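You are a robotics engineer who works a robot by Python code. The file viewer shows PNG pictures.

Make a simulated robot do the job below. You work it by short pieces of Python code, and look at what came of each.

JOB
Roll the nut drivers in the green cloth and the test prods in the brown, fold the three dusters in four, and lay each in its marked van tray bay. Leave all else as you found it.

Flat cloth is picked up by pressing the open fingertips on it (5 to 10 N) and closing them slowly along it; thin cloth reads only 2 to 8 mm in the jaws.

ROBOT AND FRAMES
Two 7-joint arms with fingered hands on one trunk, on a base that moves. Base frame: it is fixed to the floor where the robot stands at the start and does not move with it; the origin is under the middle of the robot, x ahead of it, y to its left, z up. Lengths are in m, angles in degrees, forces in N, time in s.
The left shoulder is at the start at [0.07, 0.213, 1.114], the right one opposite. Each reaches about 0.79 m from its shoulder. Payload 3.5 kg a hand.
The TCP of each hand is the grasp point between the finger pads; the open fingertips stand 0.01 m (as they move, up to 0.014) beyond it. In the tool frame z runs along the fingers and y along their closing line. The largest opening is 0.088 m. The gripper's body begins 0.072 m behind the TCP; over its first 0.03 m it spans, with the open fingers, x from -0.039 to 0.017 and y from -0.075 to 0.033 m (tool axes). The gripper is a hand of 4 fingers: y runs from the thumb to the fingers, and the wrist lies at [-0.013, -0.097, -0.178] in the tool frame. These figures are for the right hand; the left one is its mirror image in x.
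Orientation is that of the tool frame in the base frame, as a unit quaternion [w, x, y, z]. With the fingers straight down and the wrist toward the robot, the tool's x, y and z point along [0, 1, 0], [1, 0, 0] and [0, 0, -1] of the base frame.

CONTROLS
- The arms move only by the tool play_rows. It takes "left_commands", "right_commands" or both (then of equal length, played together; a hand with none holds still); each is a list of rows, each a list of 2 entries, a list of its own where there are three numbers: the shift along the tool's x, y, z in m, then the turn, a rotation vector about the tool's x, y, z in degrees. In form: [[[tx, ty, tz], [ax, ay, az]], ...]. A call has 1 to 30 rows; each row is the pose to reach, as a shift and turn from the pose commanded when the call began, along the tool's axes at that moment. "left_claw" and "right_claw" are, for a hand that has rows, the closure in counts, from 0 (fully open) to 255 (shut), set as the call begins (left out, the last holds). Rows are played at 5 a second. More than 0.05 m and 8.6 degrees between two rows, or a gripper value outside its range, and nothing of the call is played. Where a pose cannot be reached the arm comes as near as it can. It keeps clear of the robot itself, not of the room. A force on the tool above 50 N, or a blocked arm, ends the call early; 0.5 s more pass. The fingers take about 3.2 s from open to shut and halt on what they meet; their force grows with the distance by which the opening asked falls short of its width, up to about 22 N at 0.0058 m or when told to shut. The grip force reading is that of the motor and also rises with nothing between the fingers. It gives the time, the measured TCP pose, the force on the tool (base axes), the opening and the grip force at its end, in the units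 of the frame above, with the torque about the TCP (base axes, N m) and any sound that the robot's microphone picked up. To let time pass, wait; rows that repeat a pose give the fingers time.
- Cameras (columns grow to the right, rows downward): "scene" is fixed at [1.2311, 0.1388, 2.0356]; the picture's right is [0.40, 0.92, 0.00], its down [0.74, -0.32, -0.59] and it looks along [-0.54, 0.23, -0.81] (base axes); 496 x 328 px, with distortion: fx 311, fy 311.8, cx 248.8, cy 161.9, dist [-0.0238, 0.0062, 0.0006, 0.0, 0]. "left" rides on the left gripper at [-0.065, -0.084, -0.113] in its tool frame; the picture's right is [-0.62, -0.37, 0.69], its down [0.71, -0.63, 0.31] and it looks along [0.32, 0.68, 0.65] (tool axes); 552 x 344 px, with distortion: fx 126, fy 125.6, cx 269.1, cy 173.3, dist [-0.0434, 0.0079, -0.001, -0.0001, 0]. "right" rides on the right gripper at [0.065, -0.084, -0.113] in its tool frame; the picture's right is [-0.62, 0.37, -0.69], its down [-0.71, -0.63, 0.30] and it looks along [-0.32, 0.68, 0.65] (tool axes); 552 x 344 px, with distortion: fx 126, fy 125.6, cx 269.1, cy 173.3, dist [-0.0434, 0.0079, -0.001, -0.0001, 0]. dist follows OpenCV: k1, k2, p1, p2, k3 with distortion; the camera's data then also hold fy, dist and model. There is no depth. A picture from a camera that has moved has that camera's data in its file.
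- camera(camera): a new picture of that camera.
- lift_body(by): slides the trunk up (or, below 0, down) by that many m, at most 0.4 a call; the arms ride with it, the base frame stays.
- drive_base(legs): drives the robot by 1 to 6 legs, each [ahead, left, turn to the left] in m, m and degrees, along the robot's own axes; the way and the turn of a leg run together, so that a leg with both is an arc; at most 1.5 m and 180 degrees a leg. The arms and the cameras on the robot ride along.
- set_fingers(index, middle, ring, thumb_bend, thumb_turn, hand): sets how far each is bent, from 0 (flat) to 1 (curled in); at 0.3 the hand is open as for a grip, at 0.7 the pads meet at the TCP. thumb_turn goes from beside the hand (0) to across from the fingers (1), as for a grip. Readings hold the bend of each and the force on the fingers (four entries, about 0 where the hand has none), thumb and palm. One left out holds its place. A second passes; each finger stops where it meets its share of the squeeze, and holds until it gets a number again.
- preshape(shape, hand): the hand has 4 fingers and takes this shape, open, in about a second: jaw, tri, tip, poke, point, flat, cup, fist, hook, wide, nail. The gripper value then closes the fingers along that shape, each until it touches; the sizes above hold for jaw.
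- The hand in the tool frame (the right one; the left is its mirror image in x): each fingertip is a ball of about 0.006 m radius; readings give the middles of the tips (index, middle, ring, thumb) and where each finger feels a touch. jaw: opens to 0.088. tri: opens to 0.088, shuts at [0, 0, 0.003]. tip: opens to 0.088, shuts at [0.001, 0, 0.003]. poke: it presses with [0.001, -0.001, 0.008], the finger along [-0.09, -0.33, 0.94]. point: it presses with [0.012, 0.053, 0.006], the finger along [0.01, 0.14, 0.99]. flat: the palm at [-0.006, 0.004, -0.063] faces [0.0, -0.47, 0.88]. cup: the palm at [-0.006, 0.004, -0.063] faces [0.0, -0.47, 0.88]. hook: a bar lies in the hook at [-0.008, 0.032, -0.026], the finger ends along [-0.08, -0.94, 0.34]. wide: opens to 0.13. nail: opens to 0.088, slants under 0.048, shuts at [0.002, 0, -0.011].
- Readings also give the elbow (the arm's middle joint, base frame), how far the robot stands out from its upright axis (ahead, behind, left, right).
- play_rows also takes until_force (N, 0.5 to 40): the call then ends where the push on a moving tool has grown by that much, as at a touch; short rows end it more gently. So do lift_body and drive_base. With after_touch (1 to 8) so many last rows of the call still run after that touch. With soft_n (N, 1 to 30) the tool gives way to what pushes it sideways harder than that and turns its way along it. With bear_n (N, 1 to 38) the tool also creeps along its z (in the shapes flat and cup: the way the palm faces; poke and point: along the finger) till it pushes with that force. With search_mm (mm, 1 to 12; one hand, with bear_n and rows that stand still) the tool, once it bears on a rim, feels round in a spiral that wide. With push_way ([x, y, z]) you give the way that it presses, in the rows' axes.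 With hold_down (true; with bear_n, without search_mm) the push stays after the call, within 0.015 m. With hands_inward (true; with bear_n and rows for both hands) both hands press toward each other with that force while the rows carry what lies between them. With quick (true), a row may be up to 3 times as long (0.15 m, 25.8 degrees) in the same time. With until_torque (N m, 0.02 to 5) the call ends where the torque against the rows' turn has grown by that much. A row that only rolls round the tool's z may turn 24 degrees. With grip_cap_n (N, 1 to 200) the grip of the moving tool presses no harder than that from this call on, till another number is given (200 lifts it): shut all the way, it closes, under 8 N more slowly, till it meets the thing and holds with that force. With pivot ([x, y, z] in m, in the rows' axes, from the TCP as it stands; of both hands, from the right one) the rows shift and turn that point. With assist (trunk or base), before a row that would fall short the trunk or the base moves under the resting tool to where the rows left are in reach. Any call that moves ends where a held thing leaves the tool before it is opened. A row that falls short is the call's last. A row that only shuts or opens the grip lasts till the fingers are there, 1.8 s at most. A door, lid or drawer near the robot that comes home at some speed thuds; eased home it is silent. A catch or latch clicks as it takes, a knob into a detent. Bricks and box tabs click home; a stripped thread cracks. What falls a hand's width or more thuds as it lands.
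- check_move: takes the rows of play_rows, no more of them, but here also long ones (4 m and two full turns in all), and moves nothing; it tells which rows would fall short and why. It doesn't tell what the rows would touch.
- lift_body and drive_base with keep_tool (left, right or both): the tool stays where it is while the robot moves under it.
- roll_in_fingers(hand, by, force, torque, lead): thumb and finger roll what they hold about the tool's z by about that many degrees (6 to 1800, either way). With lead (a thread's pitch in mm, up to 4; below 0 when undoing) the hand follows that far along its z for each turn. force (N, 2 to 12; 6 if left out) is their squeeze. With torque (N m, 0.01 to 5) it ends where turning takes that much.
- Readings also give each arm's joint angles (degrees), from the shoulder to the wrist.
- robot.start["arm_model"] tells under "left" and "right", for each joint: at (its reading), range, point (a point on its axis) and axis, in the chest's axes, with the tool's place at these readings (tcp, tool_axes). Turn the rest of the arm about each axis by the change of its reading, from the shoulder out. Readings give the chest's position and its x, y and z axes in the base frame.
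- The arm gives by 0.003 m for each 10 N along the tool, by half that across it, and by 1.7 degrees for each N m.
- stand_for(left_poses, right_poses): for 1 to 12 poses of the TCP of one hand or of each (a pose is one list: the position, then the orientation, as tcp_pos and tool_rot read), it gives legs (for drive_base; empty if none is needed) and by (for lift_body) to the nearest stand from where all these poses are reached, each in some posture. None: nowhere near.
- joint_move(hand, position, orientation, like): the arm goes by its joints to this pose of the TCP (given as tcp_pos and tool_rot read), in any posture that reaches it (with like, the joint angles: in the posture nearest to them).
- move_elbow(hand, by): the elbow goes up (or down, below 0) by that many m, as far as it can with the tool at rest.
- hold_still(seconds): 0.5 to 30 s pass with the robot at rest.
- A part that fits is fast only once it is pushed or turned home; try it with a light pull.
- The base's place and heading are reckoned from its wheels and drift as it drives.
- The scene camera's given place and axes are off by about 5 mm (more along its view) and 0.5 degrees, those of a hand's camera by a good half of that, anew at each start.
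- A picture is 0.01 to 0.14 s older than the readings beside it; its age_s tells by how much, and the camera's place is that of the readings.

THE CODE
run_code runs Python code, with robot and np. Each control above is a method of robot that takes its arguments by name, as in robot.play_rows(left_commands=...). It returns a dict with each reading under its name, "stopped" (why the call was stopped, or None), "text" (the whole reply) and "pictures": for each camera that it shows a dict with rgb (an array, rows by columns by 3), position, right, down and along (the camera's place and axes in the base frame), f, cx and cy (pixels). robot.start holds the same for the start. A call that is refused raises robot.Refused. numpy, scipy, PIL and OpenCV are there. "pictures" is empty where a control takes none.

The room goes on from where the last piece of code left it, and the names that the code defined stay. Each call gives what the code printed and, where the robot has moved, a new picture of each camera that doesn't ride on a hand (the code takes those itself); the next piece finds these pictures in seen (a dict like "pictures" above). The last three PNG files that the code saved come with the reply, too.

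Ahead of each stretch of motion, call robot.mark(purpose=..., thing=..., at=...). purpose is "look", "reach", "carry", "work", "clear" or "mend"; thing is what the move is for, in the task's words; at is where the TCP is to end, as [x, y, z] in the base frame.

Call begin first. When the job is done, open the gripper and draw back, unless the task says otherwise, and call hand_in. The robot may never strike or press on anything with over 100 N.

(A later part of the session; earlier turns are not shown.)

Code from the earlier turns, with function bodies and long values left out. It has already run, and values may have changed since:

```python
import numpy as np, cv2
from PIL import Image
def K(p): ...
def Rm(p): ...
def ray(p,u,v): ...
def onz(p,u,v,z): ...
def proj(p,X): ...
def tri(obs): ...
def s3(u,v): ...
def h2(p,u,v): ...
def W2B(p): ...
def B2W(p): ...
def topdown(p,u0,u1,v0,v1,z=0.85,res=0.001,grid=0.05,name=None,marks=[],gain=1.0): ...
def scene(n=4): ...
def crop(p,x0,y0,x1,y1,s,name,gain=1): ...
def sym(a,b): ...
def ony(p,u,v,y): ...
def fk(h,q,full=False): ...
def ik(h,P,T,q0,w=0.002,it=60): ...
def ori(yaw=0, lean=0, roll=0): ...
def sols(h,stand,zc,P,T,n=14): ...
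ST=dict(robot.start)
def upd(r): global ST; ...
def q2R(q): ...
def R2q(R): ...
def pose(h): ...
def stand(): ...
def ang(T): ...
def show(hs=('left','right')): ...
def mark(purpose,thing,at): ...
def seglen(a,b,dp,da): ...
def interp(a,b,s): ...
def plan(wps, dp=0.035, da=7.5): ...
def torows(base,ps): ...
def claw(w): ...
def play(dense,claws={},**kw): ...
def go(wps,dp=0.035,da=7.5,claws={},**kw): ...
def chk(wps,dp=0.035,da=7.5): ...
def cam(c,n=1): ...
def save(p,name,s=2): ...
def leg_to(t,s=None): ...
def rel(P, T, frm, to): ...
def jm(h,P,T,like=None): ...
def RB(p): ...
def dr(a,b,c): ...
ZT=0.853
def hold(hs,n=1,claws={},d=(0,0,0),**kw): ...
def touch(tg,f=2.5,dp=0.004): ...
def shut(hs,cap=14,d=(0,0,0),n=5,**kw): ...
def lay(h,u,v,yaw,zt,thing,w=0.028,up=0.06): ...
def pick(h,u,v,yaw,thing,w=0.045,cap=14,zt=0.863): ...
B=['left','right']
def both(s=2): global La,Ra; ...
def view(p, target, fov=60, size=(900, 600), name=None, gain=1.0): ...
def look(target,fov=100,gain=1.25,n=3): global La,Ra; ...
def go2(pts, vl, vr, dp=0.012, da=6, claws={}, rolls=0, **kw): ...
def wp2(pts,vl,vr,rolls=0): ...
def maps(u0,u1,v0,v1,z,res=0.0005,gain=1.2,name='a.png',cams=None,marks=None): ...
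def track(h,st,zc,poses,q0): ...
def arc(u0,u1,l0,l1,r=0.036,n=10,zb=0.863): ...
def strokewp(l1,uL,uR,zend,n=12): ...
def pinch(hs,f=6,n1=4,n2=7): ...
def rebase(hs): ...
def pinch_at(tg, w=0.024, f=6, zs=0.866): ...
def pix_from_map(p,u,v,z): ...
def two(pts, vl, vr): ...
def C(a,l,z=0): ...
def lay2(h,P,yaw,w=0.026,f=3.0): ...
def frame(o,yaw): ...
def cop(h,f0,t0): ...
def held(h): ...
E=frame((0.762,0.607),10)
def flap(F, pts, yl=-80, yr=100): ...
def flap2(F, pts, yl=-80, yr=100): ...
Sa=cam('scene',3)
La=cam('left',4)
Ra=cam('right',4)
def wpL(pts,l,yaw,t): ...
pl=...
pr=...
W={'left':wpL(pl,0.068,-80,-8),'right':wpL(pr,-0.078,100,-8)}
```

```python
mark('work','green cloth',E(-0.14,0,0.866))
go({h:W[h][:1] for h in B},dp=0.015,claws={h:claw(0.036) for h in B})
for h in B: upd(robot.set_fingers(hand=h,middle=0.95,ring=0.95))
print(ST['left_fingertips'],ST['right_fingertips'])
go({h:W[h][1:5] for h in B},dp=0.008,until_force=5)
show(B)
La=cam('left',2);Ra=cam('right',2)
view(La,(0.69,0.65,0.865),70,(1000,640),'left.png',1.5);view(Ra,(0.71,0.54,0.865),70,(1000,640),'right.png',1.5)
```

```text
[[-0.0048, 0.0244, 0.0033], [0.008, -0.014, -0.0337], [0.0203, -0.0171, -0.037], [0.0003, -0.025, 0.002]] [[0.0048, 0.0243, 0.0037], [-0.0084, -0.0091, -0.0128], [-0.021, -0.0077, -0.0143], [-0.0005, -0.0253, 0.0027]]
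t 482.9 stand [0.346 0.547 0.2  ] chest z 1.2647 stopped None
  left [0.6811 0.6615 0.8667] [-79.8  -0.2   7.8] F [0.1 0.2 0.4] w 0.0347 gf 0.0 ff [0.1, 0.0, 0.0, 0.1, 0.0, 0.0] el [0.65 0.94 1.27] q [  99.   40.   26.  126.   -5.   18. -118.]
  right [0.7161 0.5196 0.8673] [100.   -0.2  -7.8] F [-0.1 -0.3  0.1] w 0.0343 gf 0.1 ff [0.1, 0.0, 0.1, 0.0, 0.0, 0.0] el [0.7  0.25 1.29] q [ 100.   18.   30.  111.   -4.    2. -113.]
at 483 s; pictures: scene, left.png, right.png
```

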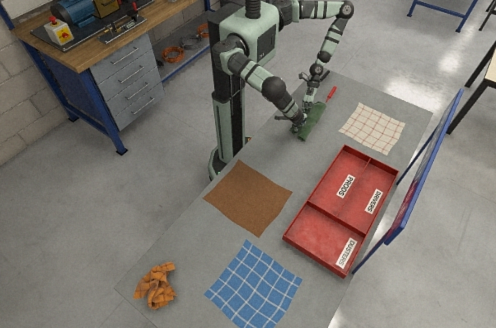

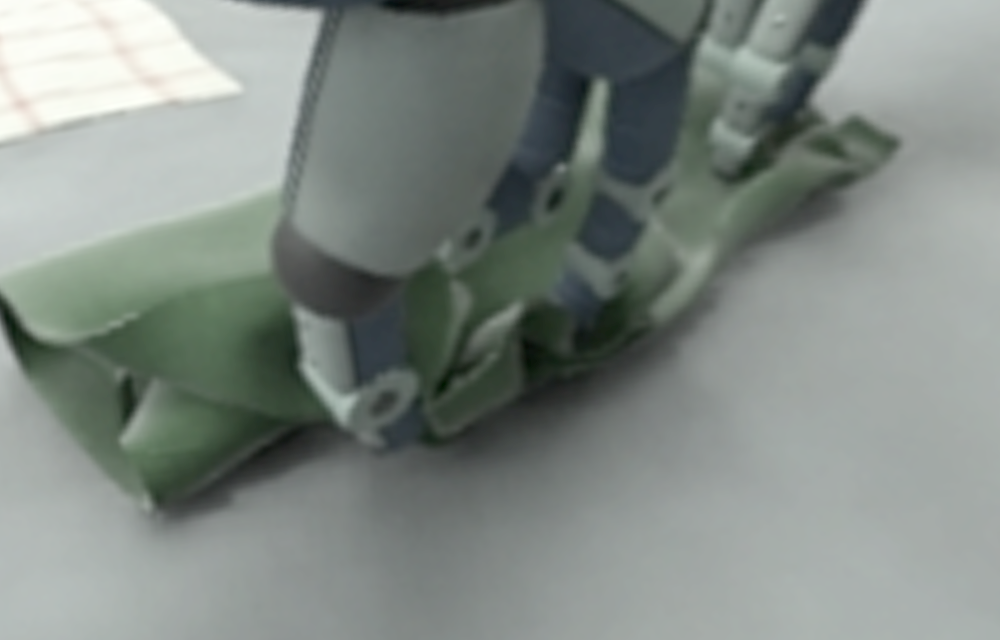

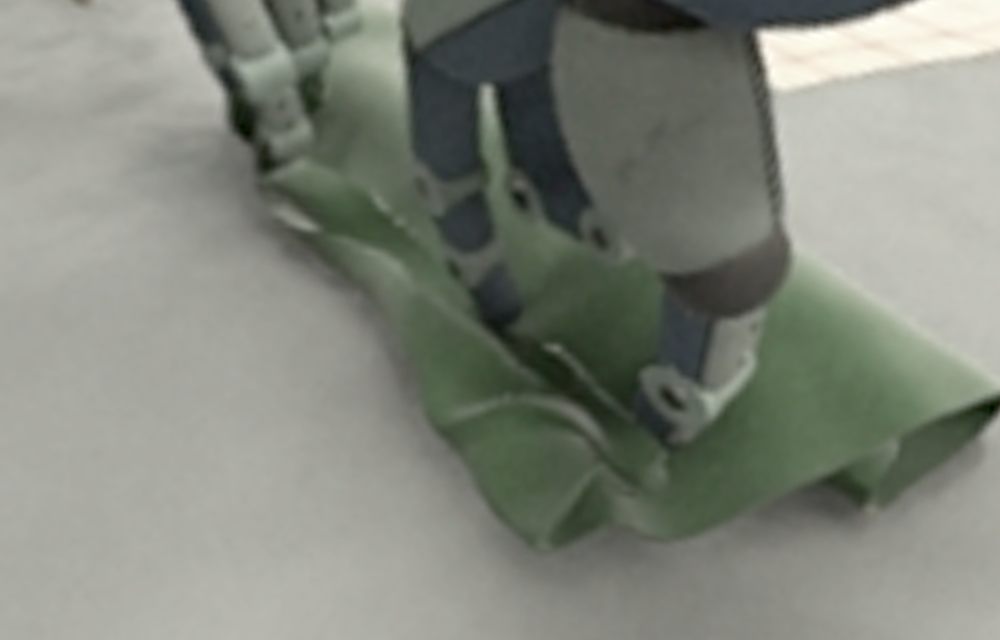

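```python
pl=[(-0.085,0.8645),(-0.13,0.8645),(-0.14,0.885),(-0.13,0.92)]
pr=[(-0.078,0.8655),(-0.14,0.8655),(-0.15,0.885),(-0.135,0.92)]
W={'left':wpL(pl,0.068,-80,-8),'right':wpL(pr,-0.078,100,-8)}
go(W,dp=[0.008,0.008,0.015,0.02])
show(B)
Sa=cam('scene',3);La=cam('left',2);Ra=cam('right',2)
crop(Sa,270,85,360,160,10,'c.png',1.3)
Image.fromarray(np.concatenate([view(La,E(-0.05,0.05,0.87),80,(750,600),None,1.4),view(Ra,E(-0.05,-0.05,0.87),80,(750,600),None,1.4)],1)).save('b.png')
maps(0.58,0.84,0.42,0.80,ZT+0.004,res=0.00055,name='a.png',gain=1.3)
```

```text
t 485.5 stand [0.346 0.547 0.2  ] chest z 1.2684 stopped stopped in row 11 (left hand): the held thing left the tool; the commanded pose is now the measured one
  left [0.6241 0.6521 0.8639] [-79.8  -0.2   7.9] F [0.2 0.3 0.3] w 0.0347 gf 0.0 ff [0.0, 0.0, 0.0, 0.1, 0.1, 0.0] el [0.64 0.95 1.25] q [  92.   42.   25.  133.  -11.   28. -127.]
  right [0.6414 0.5063 0.8652] [100.    0.2  -8. ] F [ 0.2 -0.   0. ] w 0.0343 gf 0.1 ff [0.0, 0.1, 0.1, 0.0, 0.0, 0.0] el [0.7  0.24 1.28] q [  97.   22.   28.  124.   -6.   16. -120.]
at 486 s; pictures: scene, c.png, b.png, a.png
```

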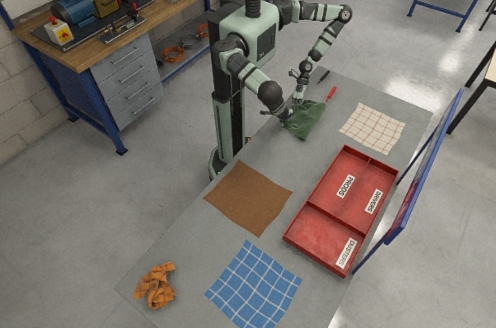

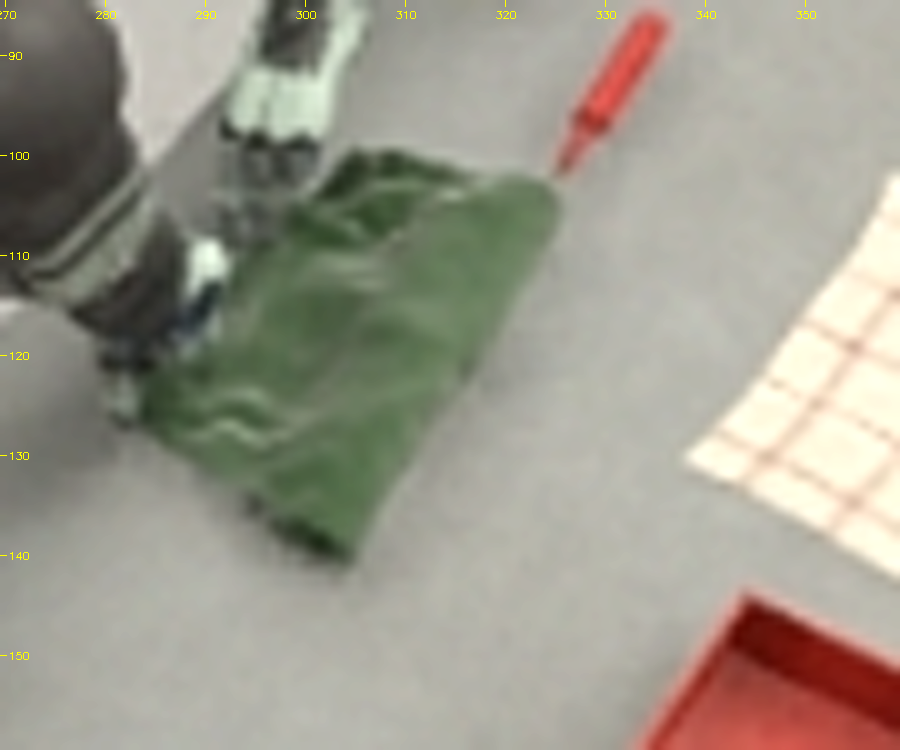

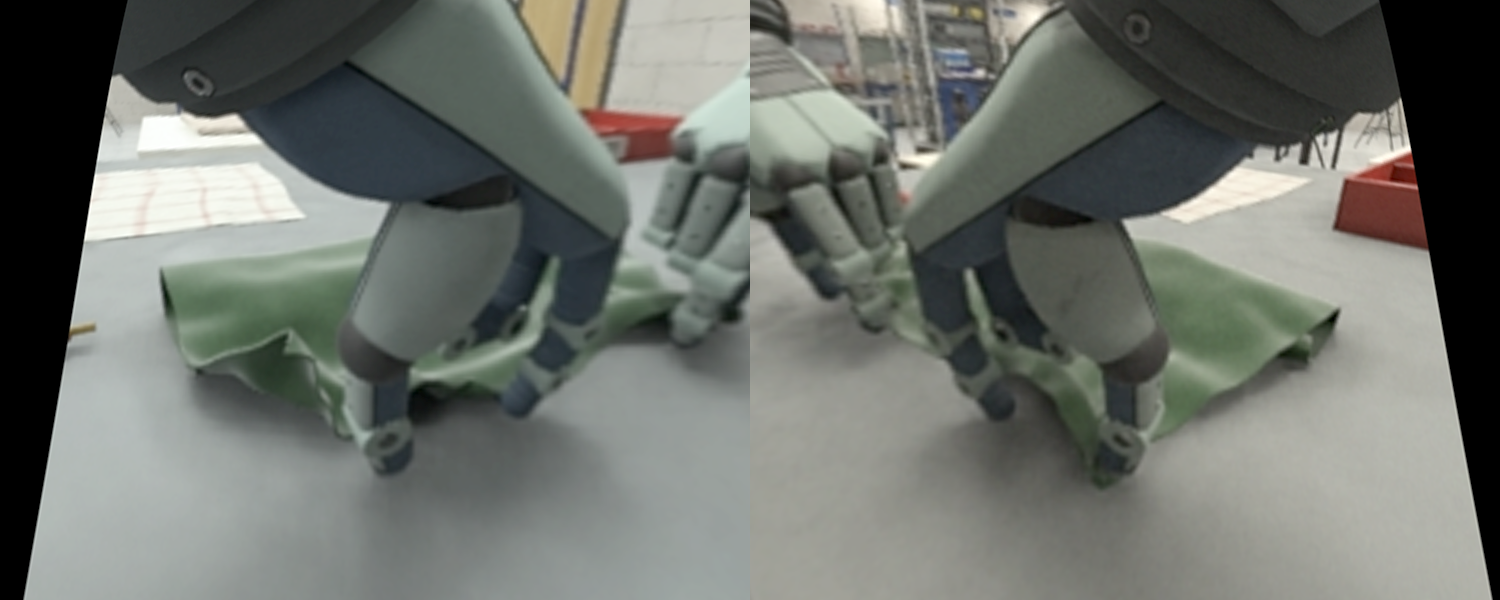

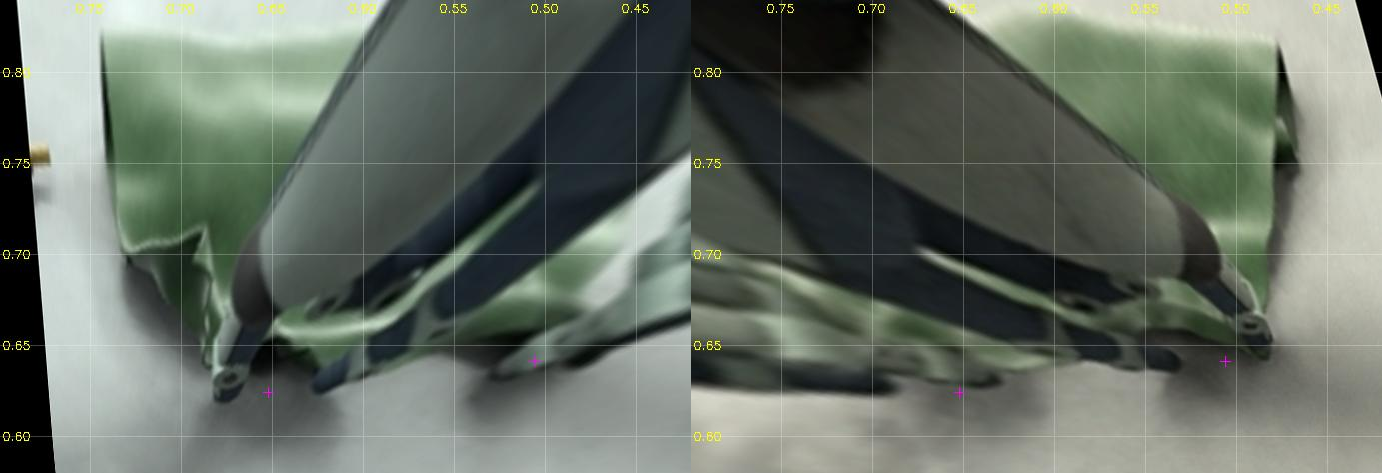

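```python
G=frame((0.750,0.603),7)
def cr(F,a,z,lean=0,l=0.079,lc=0.0,roll=6):
    return {'left':(F(a,lc+l,z),ori(F.yaw,lean,-roll)),'right':(F(a,lc-l,z),ori(F.yaw,lean,roll))}
def crs(*ps): return {h:[p[h] for p in ps] for h in B}
W={'left':[((0.625,0.655,0.895),ori(-75)),((0.66,0.685,0.93),ori(-40))]+[cr(G,0,0.925)['left']],
   'right':[((0.64,0.503,0.895),ori(95)),((0.68,0.50,0.93),ori(58))]+[cr(G,0,0.925)['right']]}
print(chk(W,dp=0.025)[:300])
mark('reach','green roll',G(0,0,0.925))
go(W,dp=0.025,da=8,claws={h:0 for h in B})
show(B); print(ST['left_fingertips'],ST['right_fingertips'])
Sa=cam('scene',3);La=cam('left',3);Ra=cam('right',3)
crop(Sa,270,85,360,160,10,'c.png',1.3)
Image.fromarray(np.concatenate([view(La,G(-0.02,0.05,0.87),90,(750,600),None,1.4),view(Ra,G(-0.02,-0.05,0.87),90,(750,600),None,1.4)],1)).save('b.png')
maps(0.58,0.86,0.42,0.80,ZT+0.012,res=0.00055,name='a.png',gain=1.3)
```

```text
every row is in reach
left fingertips at the last pose, as now bent (base frame): [[0.301, 0.978, 0.922], [0.264, 0.97, 0.965], [0.254, 0.979, 0.969], [0.259, 0.951, 0.923]]
right fingertips at the last pose, as now bent (base frame): [[0.393, 0.862, 0.922], [0.377, 0.827, 0.965], [0.383, 0.816, 0.9
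t 489.3 stand [0.346 0.547 0.2  ] chest z 1.2685 stopped None
  left [0.7411 0.6816 0.9247] [ 7.1 -0.3 -6.1] F [-0.1 -0.1  0.1] w 0.0851 gf 0.0 ff [0.0, 0.1, 0.0, 0.1, 0.1, 0.0] el [0.7  0.81 1.35] q [111.  13.  33. 133.  48.  52.  28.]
  right [0.7599 0.5239 0.9251] [6.9 0.1 6.1] F [ 0.1 -0.4  0. ] w 0.0812 gf 0.1 ff [0.0, 0.1, 0.0, 0.0, 0.0, 0.1] el [0.71 0.33 1.33] q [106.   5.  47. 121.  49.  43.  14.]
[[-0.005, 0.048, 0.0025], [0.0101, 0.0504, 0.0041], [0.023, 0.0497, 0.0007], [0.0002, -0.0504, 0.0006]] [[0.0042, 0.0496, 0.0016], [-0.0083, 0.0507, 0.003], [-0.0229, 0.05, 0.0008], [0.0, -0.0497, 0.0007]]
at 492 s; pictures: scene, c.png, b.png, a.png
```

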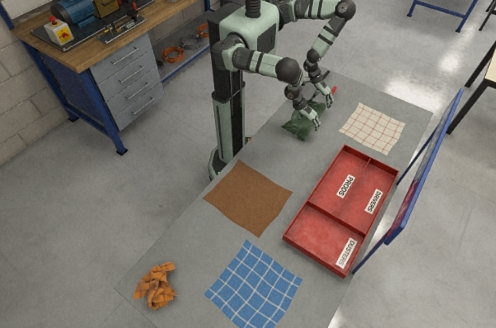

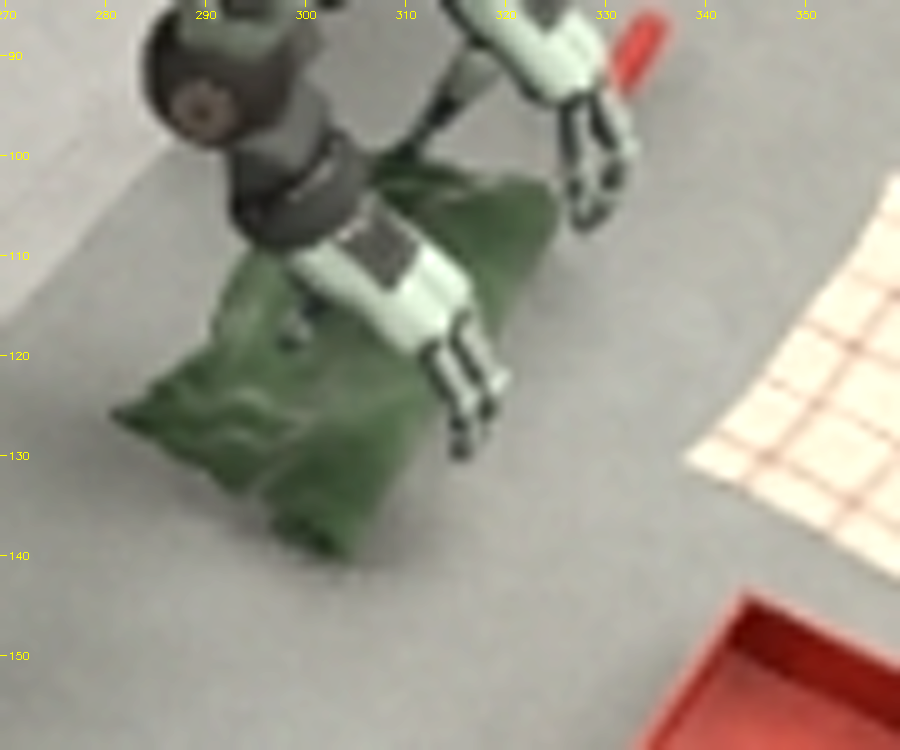

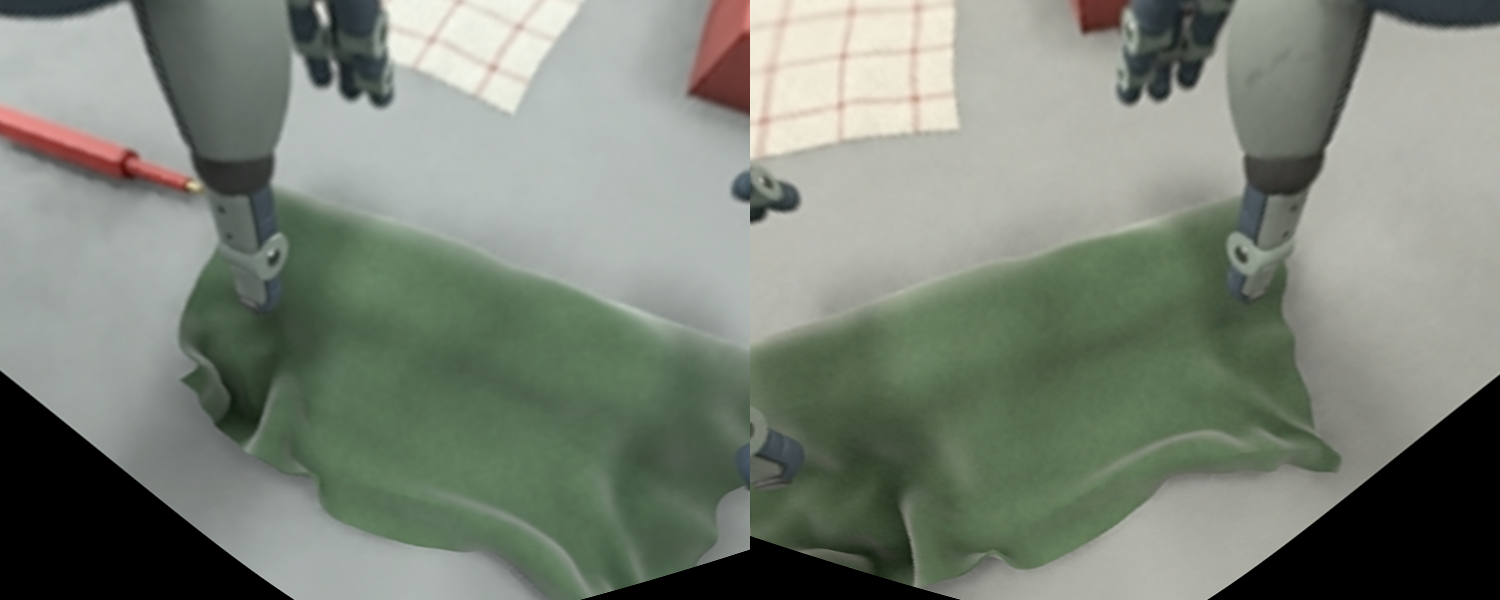

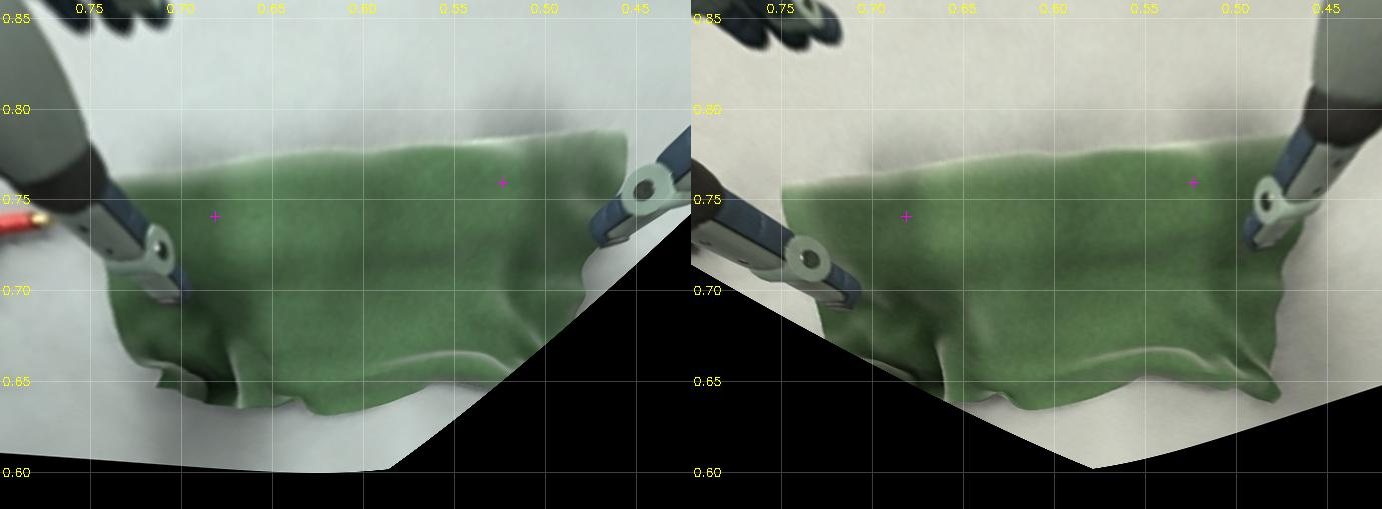

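```python
G=frame((0.743,0.603),8)
def cr(F,a,z,lean=0,l=0.078,lc=0.0,roll=6):
    return {'left':(F(a,lc+l,z-0.001),ori(F.yaw,lean,-roll)),'right':(F(a,lc-l,z+0.001),ori(F.yaw,lean,roll))}
mark('reach','green roll',G(0,0,0.864))
go(crs(cr(G,0,0.89),cr(G,0,0.872)),dp=[0.02,0.01])
touch(cr(G,0,0.8635),f=3)
show(B)
hold(B,7,{'left':claw(0.044),'right':claw(0.032)},grip_cap_n=8)
show(B); print(ST['left_fingertips'],ST['right_fingertips'])
La=cam('left',2);Ra=cam('right',2)
Image.fromarray(np.concatenate([view(La,G(0,0.05,0.87),90,(750,600),None,1.4),view(Ra,G(0,-0.05,0.87),90,(750,600),None,1.4)],1)).save('b.png')
```

```text
t 494.4 stand [0.346 0.547 0.2  ] chest z 1.2685 stopped None
  left [0.7317 0.6799 0.8624] [ 7.8  0.3 -6. ] F [0.1 0.3 0.9] w 0.0851 gf 0.1 ff [0.0, 0.8, 0.0, 0.0, 0.1, 0.1] el [0.71 0.8  1.29] q [ 99.  10.  30. 125.  42.  57.  25.]
  right [0.7544 0.5259 0.865 ] [8.2 0.1 5.8] F [-0.1 -0.4  0.1] w 0.0812 gf 0.1 ff [0.0, 0.0, 0.1, 0.0, 0.1, 0.0] el [0.71 0.34 1.28] q [ 97.   2.  41. 114.  39.  49.   6.]
t 497.6 stand [0.346 0.547 0.2  ] chest z 1.2685 stopped None
  left [0.7323 0.6798 0.8629] [ 7.8  0.  -5.8] F [0.1 0.4 0.4] w 0.033 gf 0.5 ff [0.1, 0.0, 0.0, 0.1, 0.0, 0.0] el [0.71 0.79 1.29] q [ 99.   9.  30. 125.  44.  58.  26.]
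  right [0.7544 0.5259 0.8653] [8.2 0.1 5.8] F [ 0.4 -0.6  0.4] w 0.0238 gf 0.4 ff [0.0, 0.0, 0.0, 0.0, 0.0, 0.1] el [0.71 0.34 1.28] q [ 97.   3.  41. 114.  39.  49.   6.]
[[-0.0055, 0.0226, 0.0028], [0.0088, 0.0231, 0.0029], [0.0238, 0.0171, -0.0001], [0.0004, -0.0228, 0.0022]] [[0.005, 0.0164, 0.0031], [-0.009, 0.0171, 0.0028], [-0.023, 0.0105, 0.0004], [-0.0001, -0.0194, 0.0034]]
at 498 s; pictures: scene, b.png
```

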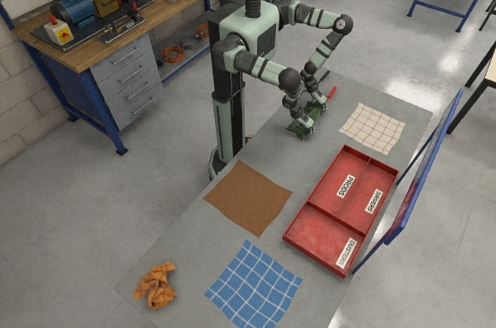

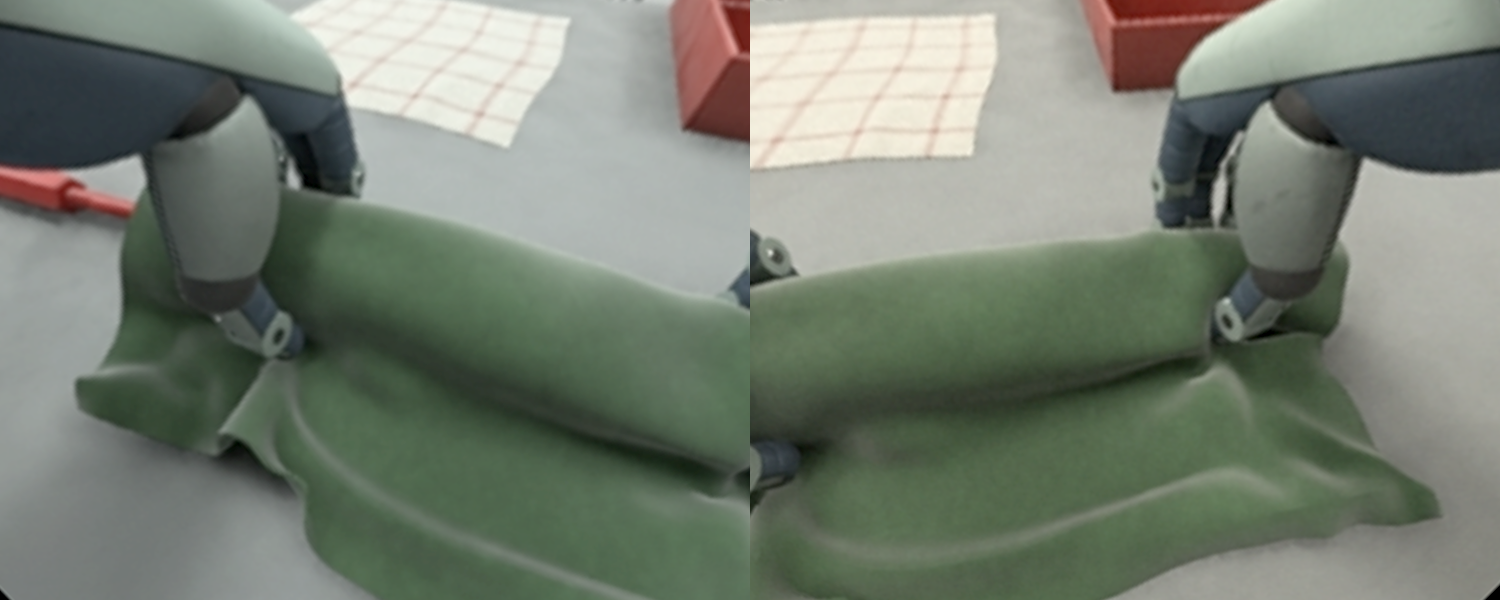

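```python
mark('work','green roll',G(0,0,0.89))
go(crs(cr(G,0,0.89)),dp=0.007)
r=upd(robot.hold_still(seconds=0.5))
show(B); print(ST['left_mean force'],ST['right_mean force'],ST['left_touch'],ST['right_touch'])
Sa=cam('scene',3);La=cam('left',2);Ra=cam('right',2)
crop(Sa,270,85,360,160,10,'c.png',1.3)
Image.fromarray(np.concatenate([view(La,G(0,0.05,0.88),90,(750,600),None,1.4),view(Ra,G(0,-0.05,0.88),90,(750,600),None,1.4)],1)).save('b.png')
```

```text
t 499.7 stand [0.346 0.547 0.2  ] chest z 1.2685 stopped None
  left [0.732  0.6802 0.8888] [ 8.3  0.  -5.8] F [0.1 0.1 0. ] w 0.0323 gf 0.2 ff [0.1, 0.0, 0.0, 0.0, 0.0, 0.0] el [0.71 0.79 1.31] q [103.  10.  32. 129.  50.  56.  31.]
  right [0.7537 0.5253 0.8905] [8.2 0.1 5.6] F [ 0.2 -0.4  0.2] w 0.0188 gf 0.5 ff [0.1, 0.0, 0.0, 0.0, 0.0, 0.0] el [0.71 0.34 1.3 ] q [101.   3.  43. 118.  44.  47.  10.]
[-0.03, 0.16, 0.01] [0.38, -0.29, -0.02] [None, [0.0129, 0.0524, 0.0105], None, None] [[0.0059, 0.0113, -0.0001], [-0.0092, 0.0101, 0.001], [-0.023, 0.0094, -0.0016], [0.001, -0.0114, -0.0023]]
at 500 s; pictures: scene, c.png, b.png
```

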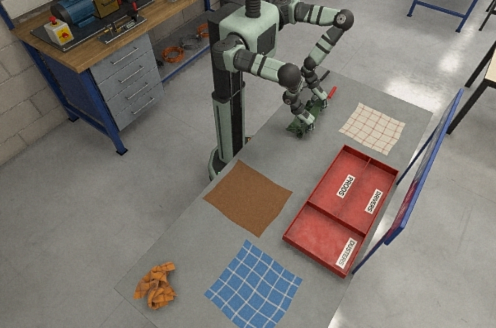

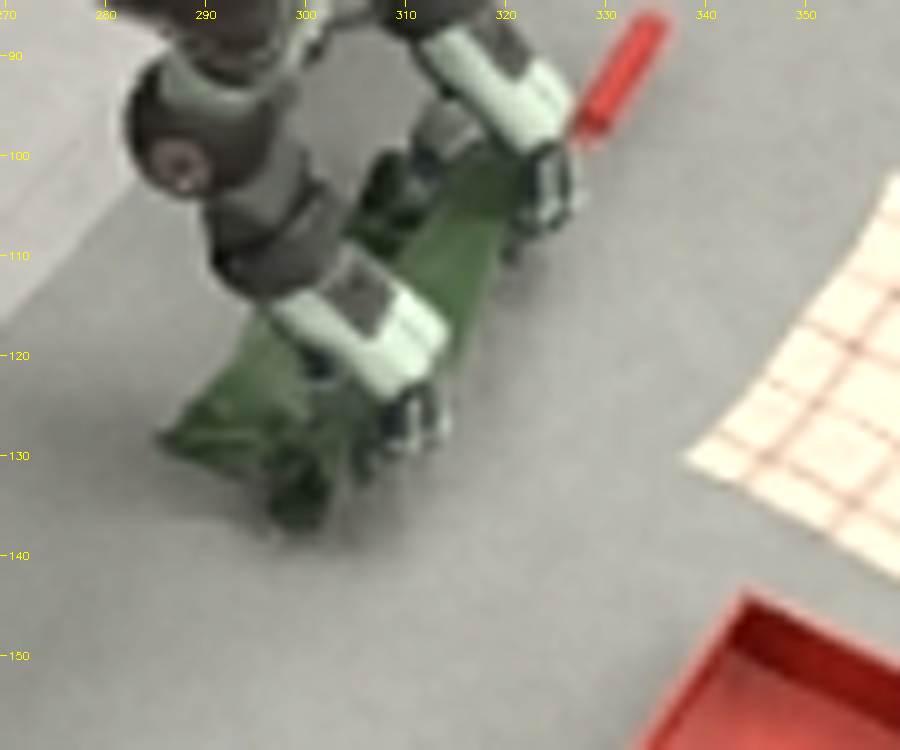

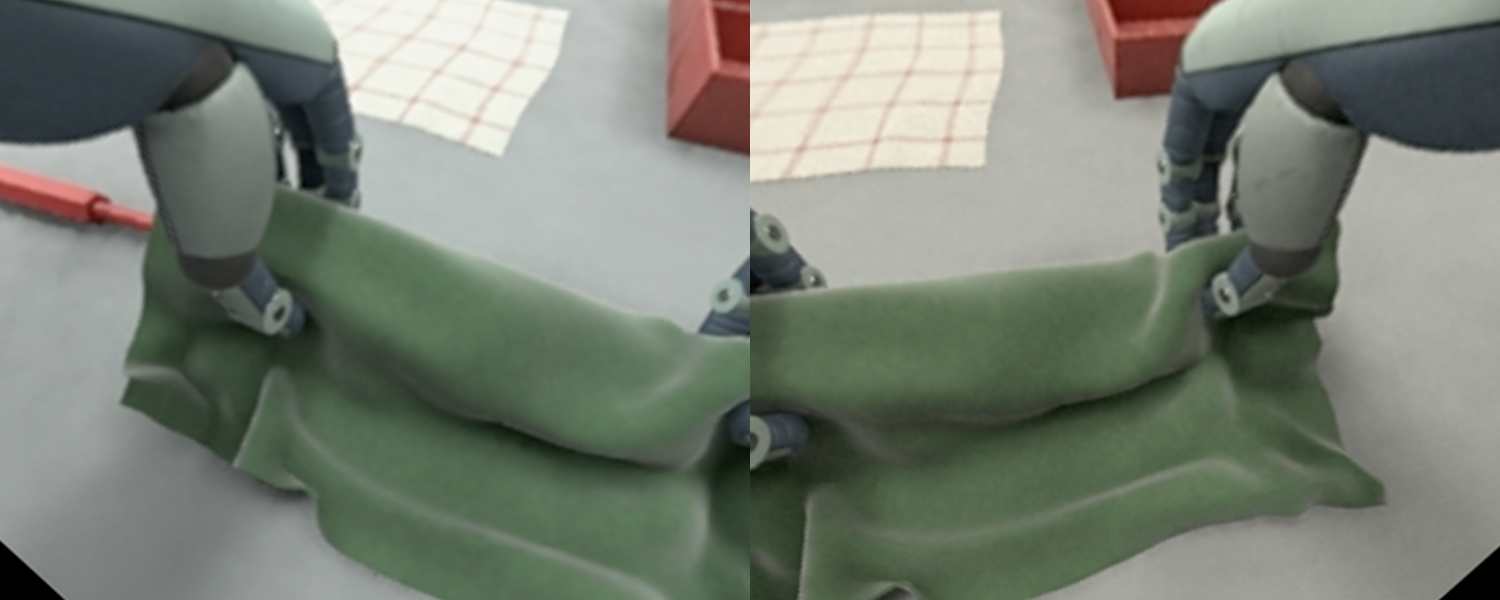

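```python
Sa=cam('scene',6);La=cam('left',4);Ra=cam('right',4)
crop(Sa,280,90,340,150,14,'c.png',1.6)
view(La,G(0,-0.03,0.88),110,(1300,700),'left.png',1.7);view(Ra,G(0,0.03,0.88),110,(1300,700),'right.png',1.7)
r=upd(robot.hold_still(seconds=1.0)); print(r['text'])
```

```text
time_s: 501.2
left_tcp_pos: [0.2721, 0.9615, 0.8888]
left_tool_rot: [0.046, 0.425, 0.904, -0.022]
left_ft_force: [-0.1, 0.0, 0.0]
left_mean force: [-0.01, 0.17, -0.04]
left_ft_torque: [-0.01, 0.0, 0.0]
left_grip_width: 0.0323
left_grip_force: 0.7
left_shape: jaw
left_bend: [0.55, 0.55, 0.6, 0.56, 1.0]
left_finger forces: [0.0, 0.0, 0.1, 0.1, 0.1, 0.0]
left_fingertips: [[-0.0044, 0.0217, 0.0035], [0.0089, 0.0222, 0.0024], [0.0238, 0.0171, -0.0001], [0.0004, -0.0228, 0.0022]]
left_joint angles: [103.1, 9.5, 32.1, 129.0, 49.5, 55.6, 31.4]
left_elbow: [0.1921, 1.045, 1.3111]
right_tcp_pos: [0.3711, 0.8404, 0.8905]
right_tool_rot: [-0.045, 0.426, 0.903, 0.02]
right_ft_force: [0.3, -0.3, 0.0]
right_mean force: [0.39, -0.28, 0.01]
right_ft_torque: [0.05, 0.04, 0.03]
right_grip_width: 0.0116
right_grip_force: 0.5
right_shape: jaw
right_bend: [0.65, 0.65, 0.7, 0.64, 1.0]
right_finger forces: [0.0, 0.1, 0.0, 0.1, 0.0, 0.0]
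right_fingertips: [[0.0052, 0.011, 0.0034], [-0.0085, 0.0112, 0.0029], [-0.0235, 0.0063, -0.0008], [-0.0006, -0.0153, 0.0029]]
right_joint angles: [100.6, 3.3, 43.1, 117.7, 43.7, 47.2, 9.6]
right_elbow: [0.4321, 0.658, 1.3019]
trunk travel left (down, up): [-0.832, 0.008]
robot x, y, heading: [0.0114, 0.6472, 31.5]
stands out: [0.46, 0.26, 0.32, 0.28]
chest position: [0.0152, 0.6487, 1.2685]
chest axes: [[0.8529, 0.522, -0.0033], [-0.522, 0.8529, -0.0003], [0.0026, 0.002, 1.0]]
at 501 s; pictures: scene, c.png, left.png, right.png
```

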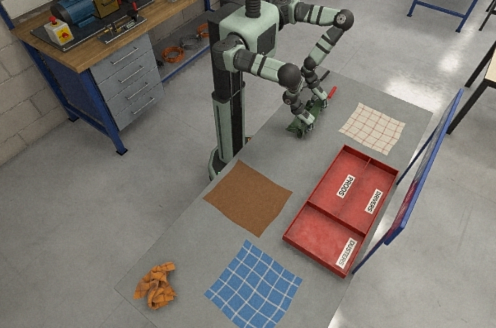

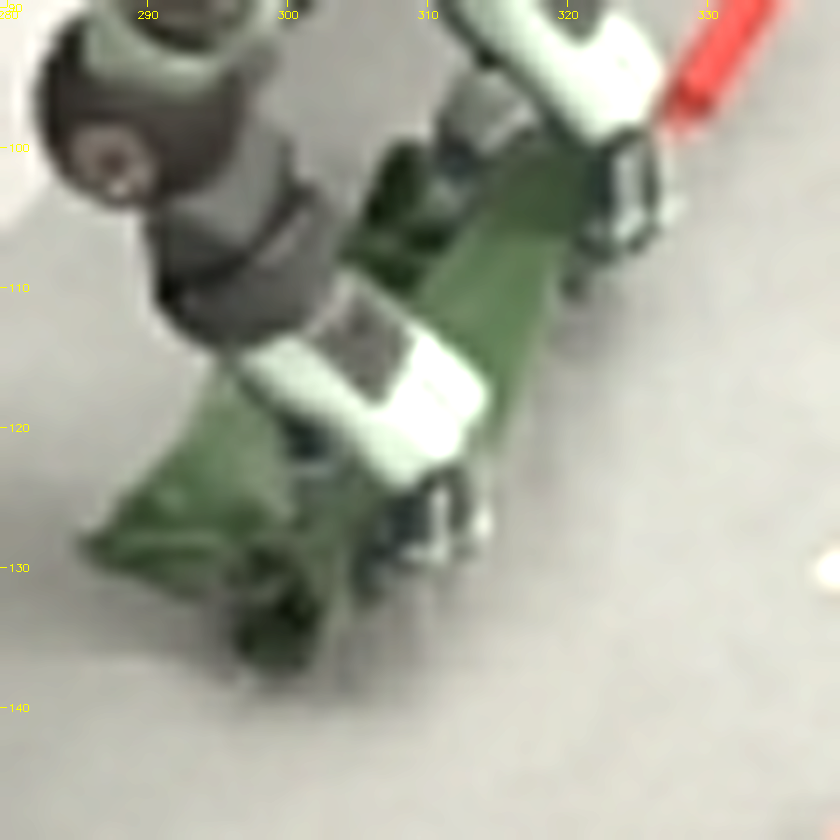

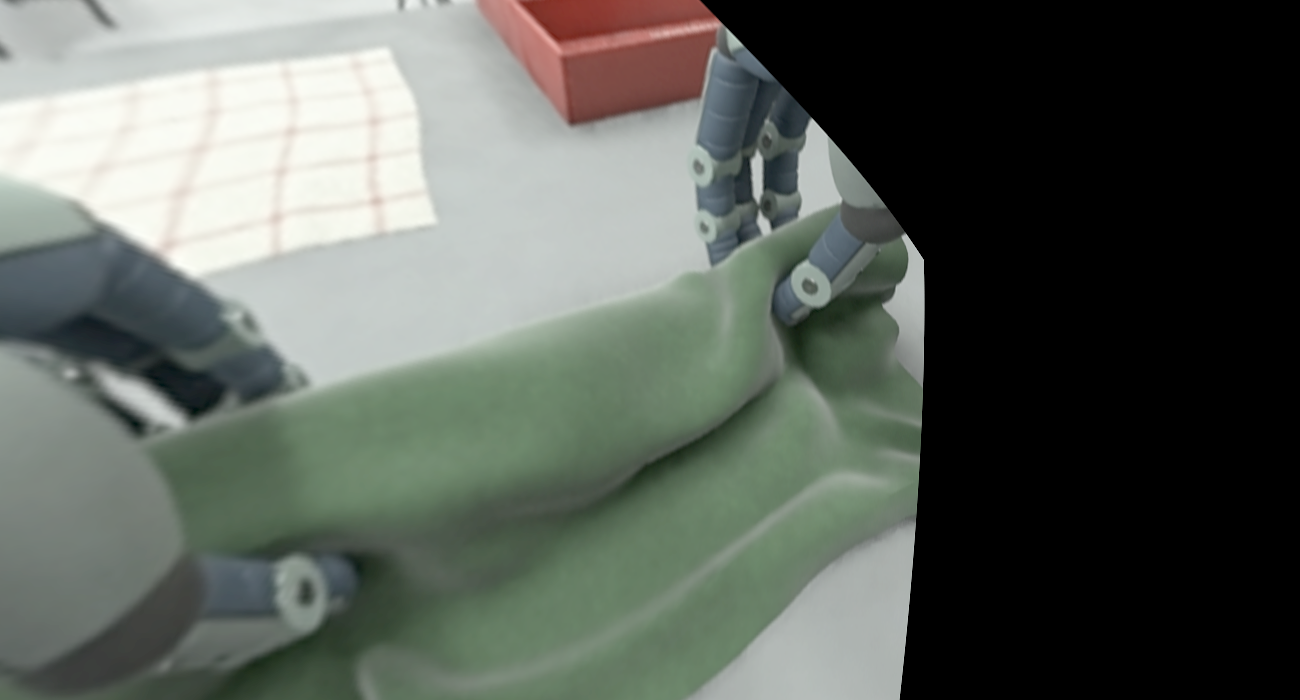

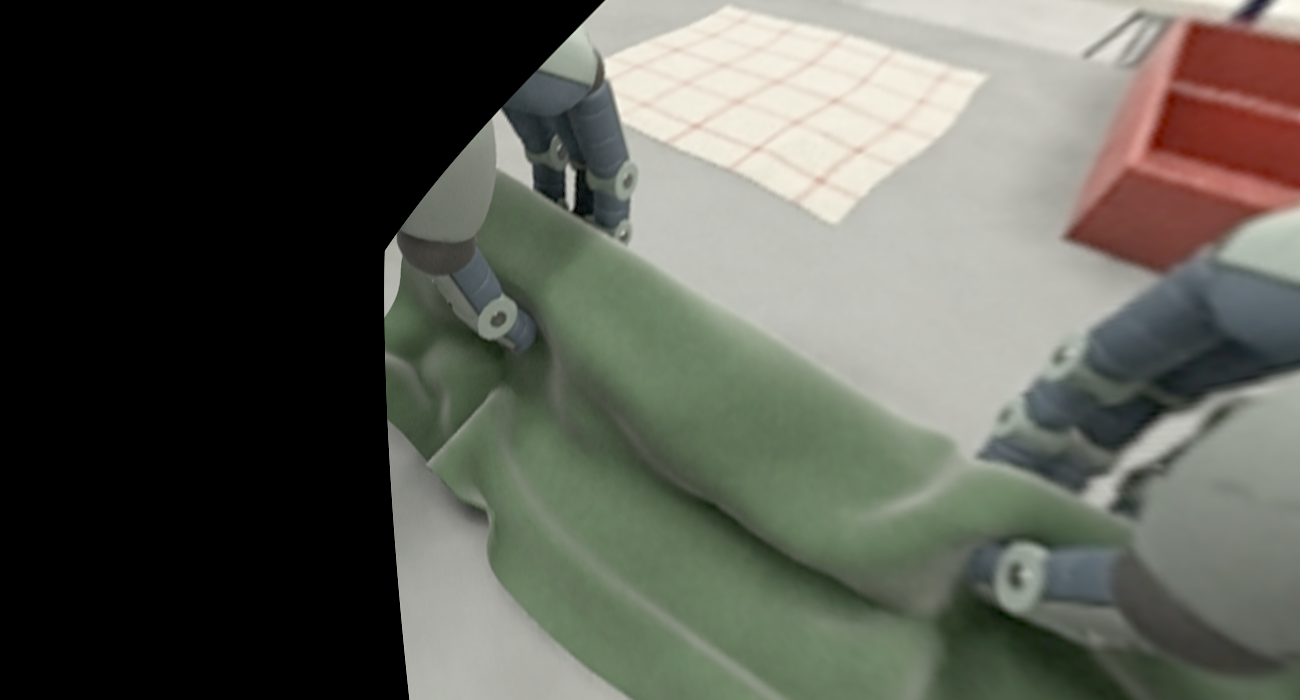

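```python
mark('mend','green roll',G(0,0,0.864))
hold(B,4,{'left':claw(0.058),'right':claw(0.052)},d=(0,0,-0.004))
go(crs(cr(G,0,0.872)),dp=0.007)
touch(cr(G,0,0.864),f=3)
show(B)
La=cam('left',2);Ra=cam('right',2)
Image.fromarray(np.concatenate([view(La,G(0,0.05,0.87),90,(750,600),None,1.4),view(Ra,G(0,-0.05,0.87),90,(750,600),None,1.4)],1)).save('a.png')
r=hold(B,8,{'left':255,'right':255},grip_cap_n=8)
show(B); print(ST['left_fingertips'],ST['right_fingertips']); print(r.get('left_touch'),r.get('right_touch'))
La=cam('left',2);Ra=cam('right',2)
Image.fromarray(np.concatenate([view(La,G(0,0.05,0.87),90,(750,600),None,1.4),view(Ra,G(0,-0.05,0.87),90,(750,600),None,1.4)],1)).save('b.png')
```

```text
t 504.6 stand [0.346 0.547 0.2  ] chest z 1.2692 stopped stopped in row 3 (left hand): the force on the tool changed by as much as was asked; the commanded pose now lies on the row's line, as far along as the tool got
  left [0.7315 0.6793 0.8697] [ 7.7 -0.1 -6.3] F [0.2 0.5 0.5] w 0.0574 gf 0.1 ff [0.0, 0.0, 0.0, 0.0, 0.1, 0.0] el [0.71 0.8  1.29] q [100.  10.  30. 126.  44.  58.  25.]
  right [0.7537 0.526  0.8706] [ 8.1 -0.1  6.1] F [-0.2 -0.3  0.2] w 0.0525 gf 0.0 ff [0.1, 0.1, 0.1, 0.1, 0.1, 0.0] el [0.71 0.34 1.29] q [ 97.   3.  41. 115.  40.  49.   7.]
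t 509.6 stand [0.346 0.547 0.2  ] chest z 1.2693 stopped None
  left [0.7315 0.6795 0.8715] [ 7.8  0.1 -6.3] F [-0.2  1.   6.3] w 0.0449 gf 7.4 ff [0.6, 0.1, 0.0, 0.0, 0.1, 0.0] el [0.71 0.8  1.3 ] q [100.  11.  30. 126.  44.  58.  25.]
  right [0.754  0.5259 0.8707] [ 8.2 -0.1  6.2] F [-0.5 -1.1  0.1] w 0.0099 gf 8.2 ff [0.3, 0.7, 0.0, 0.0, 0.4, 0.0] el [0.71 0.34 1.29] q [ 98.   3.  41. 115.  39.  49.   6.]
[[-0.0041, 0.0166, 0.0047], [0.0088, 0.0148, 0.0033], [0.0228, 0.0135, 0.0003], [-0.0009, -0.0458, 0.0014]] [[0.005, 0.011, 0.0033], [-0.0103, 0.0075, 0.0051], [-0.0237, 0.0014, -0.0003], [-0.0017, -0.0194, 0.003]]
[[-0.0059, 0.012, 0.0063], None, None, None] [[0.0063, 0.0062, -0.0005], [-0.0108, 0.0046, 0.0022], None, [0.0004, -0.0154, -0.0054]]
at 511 s; pictures: scene, a.png, b.png
```

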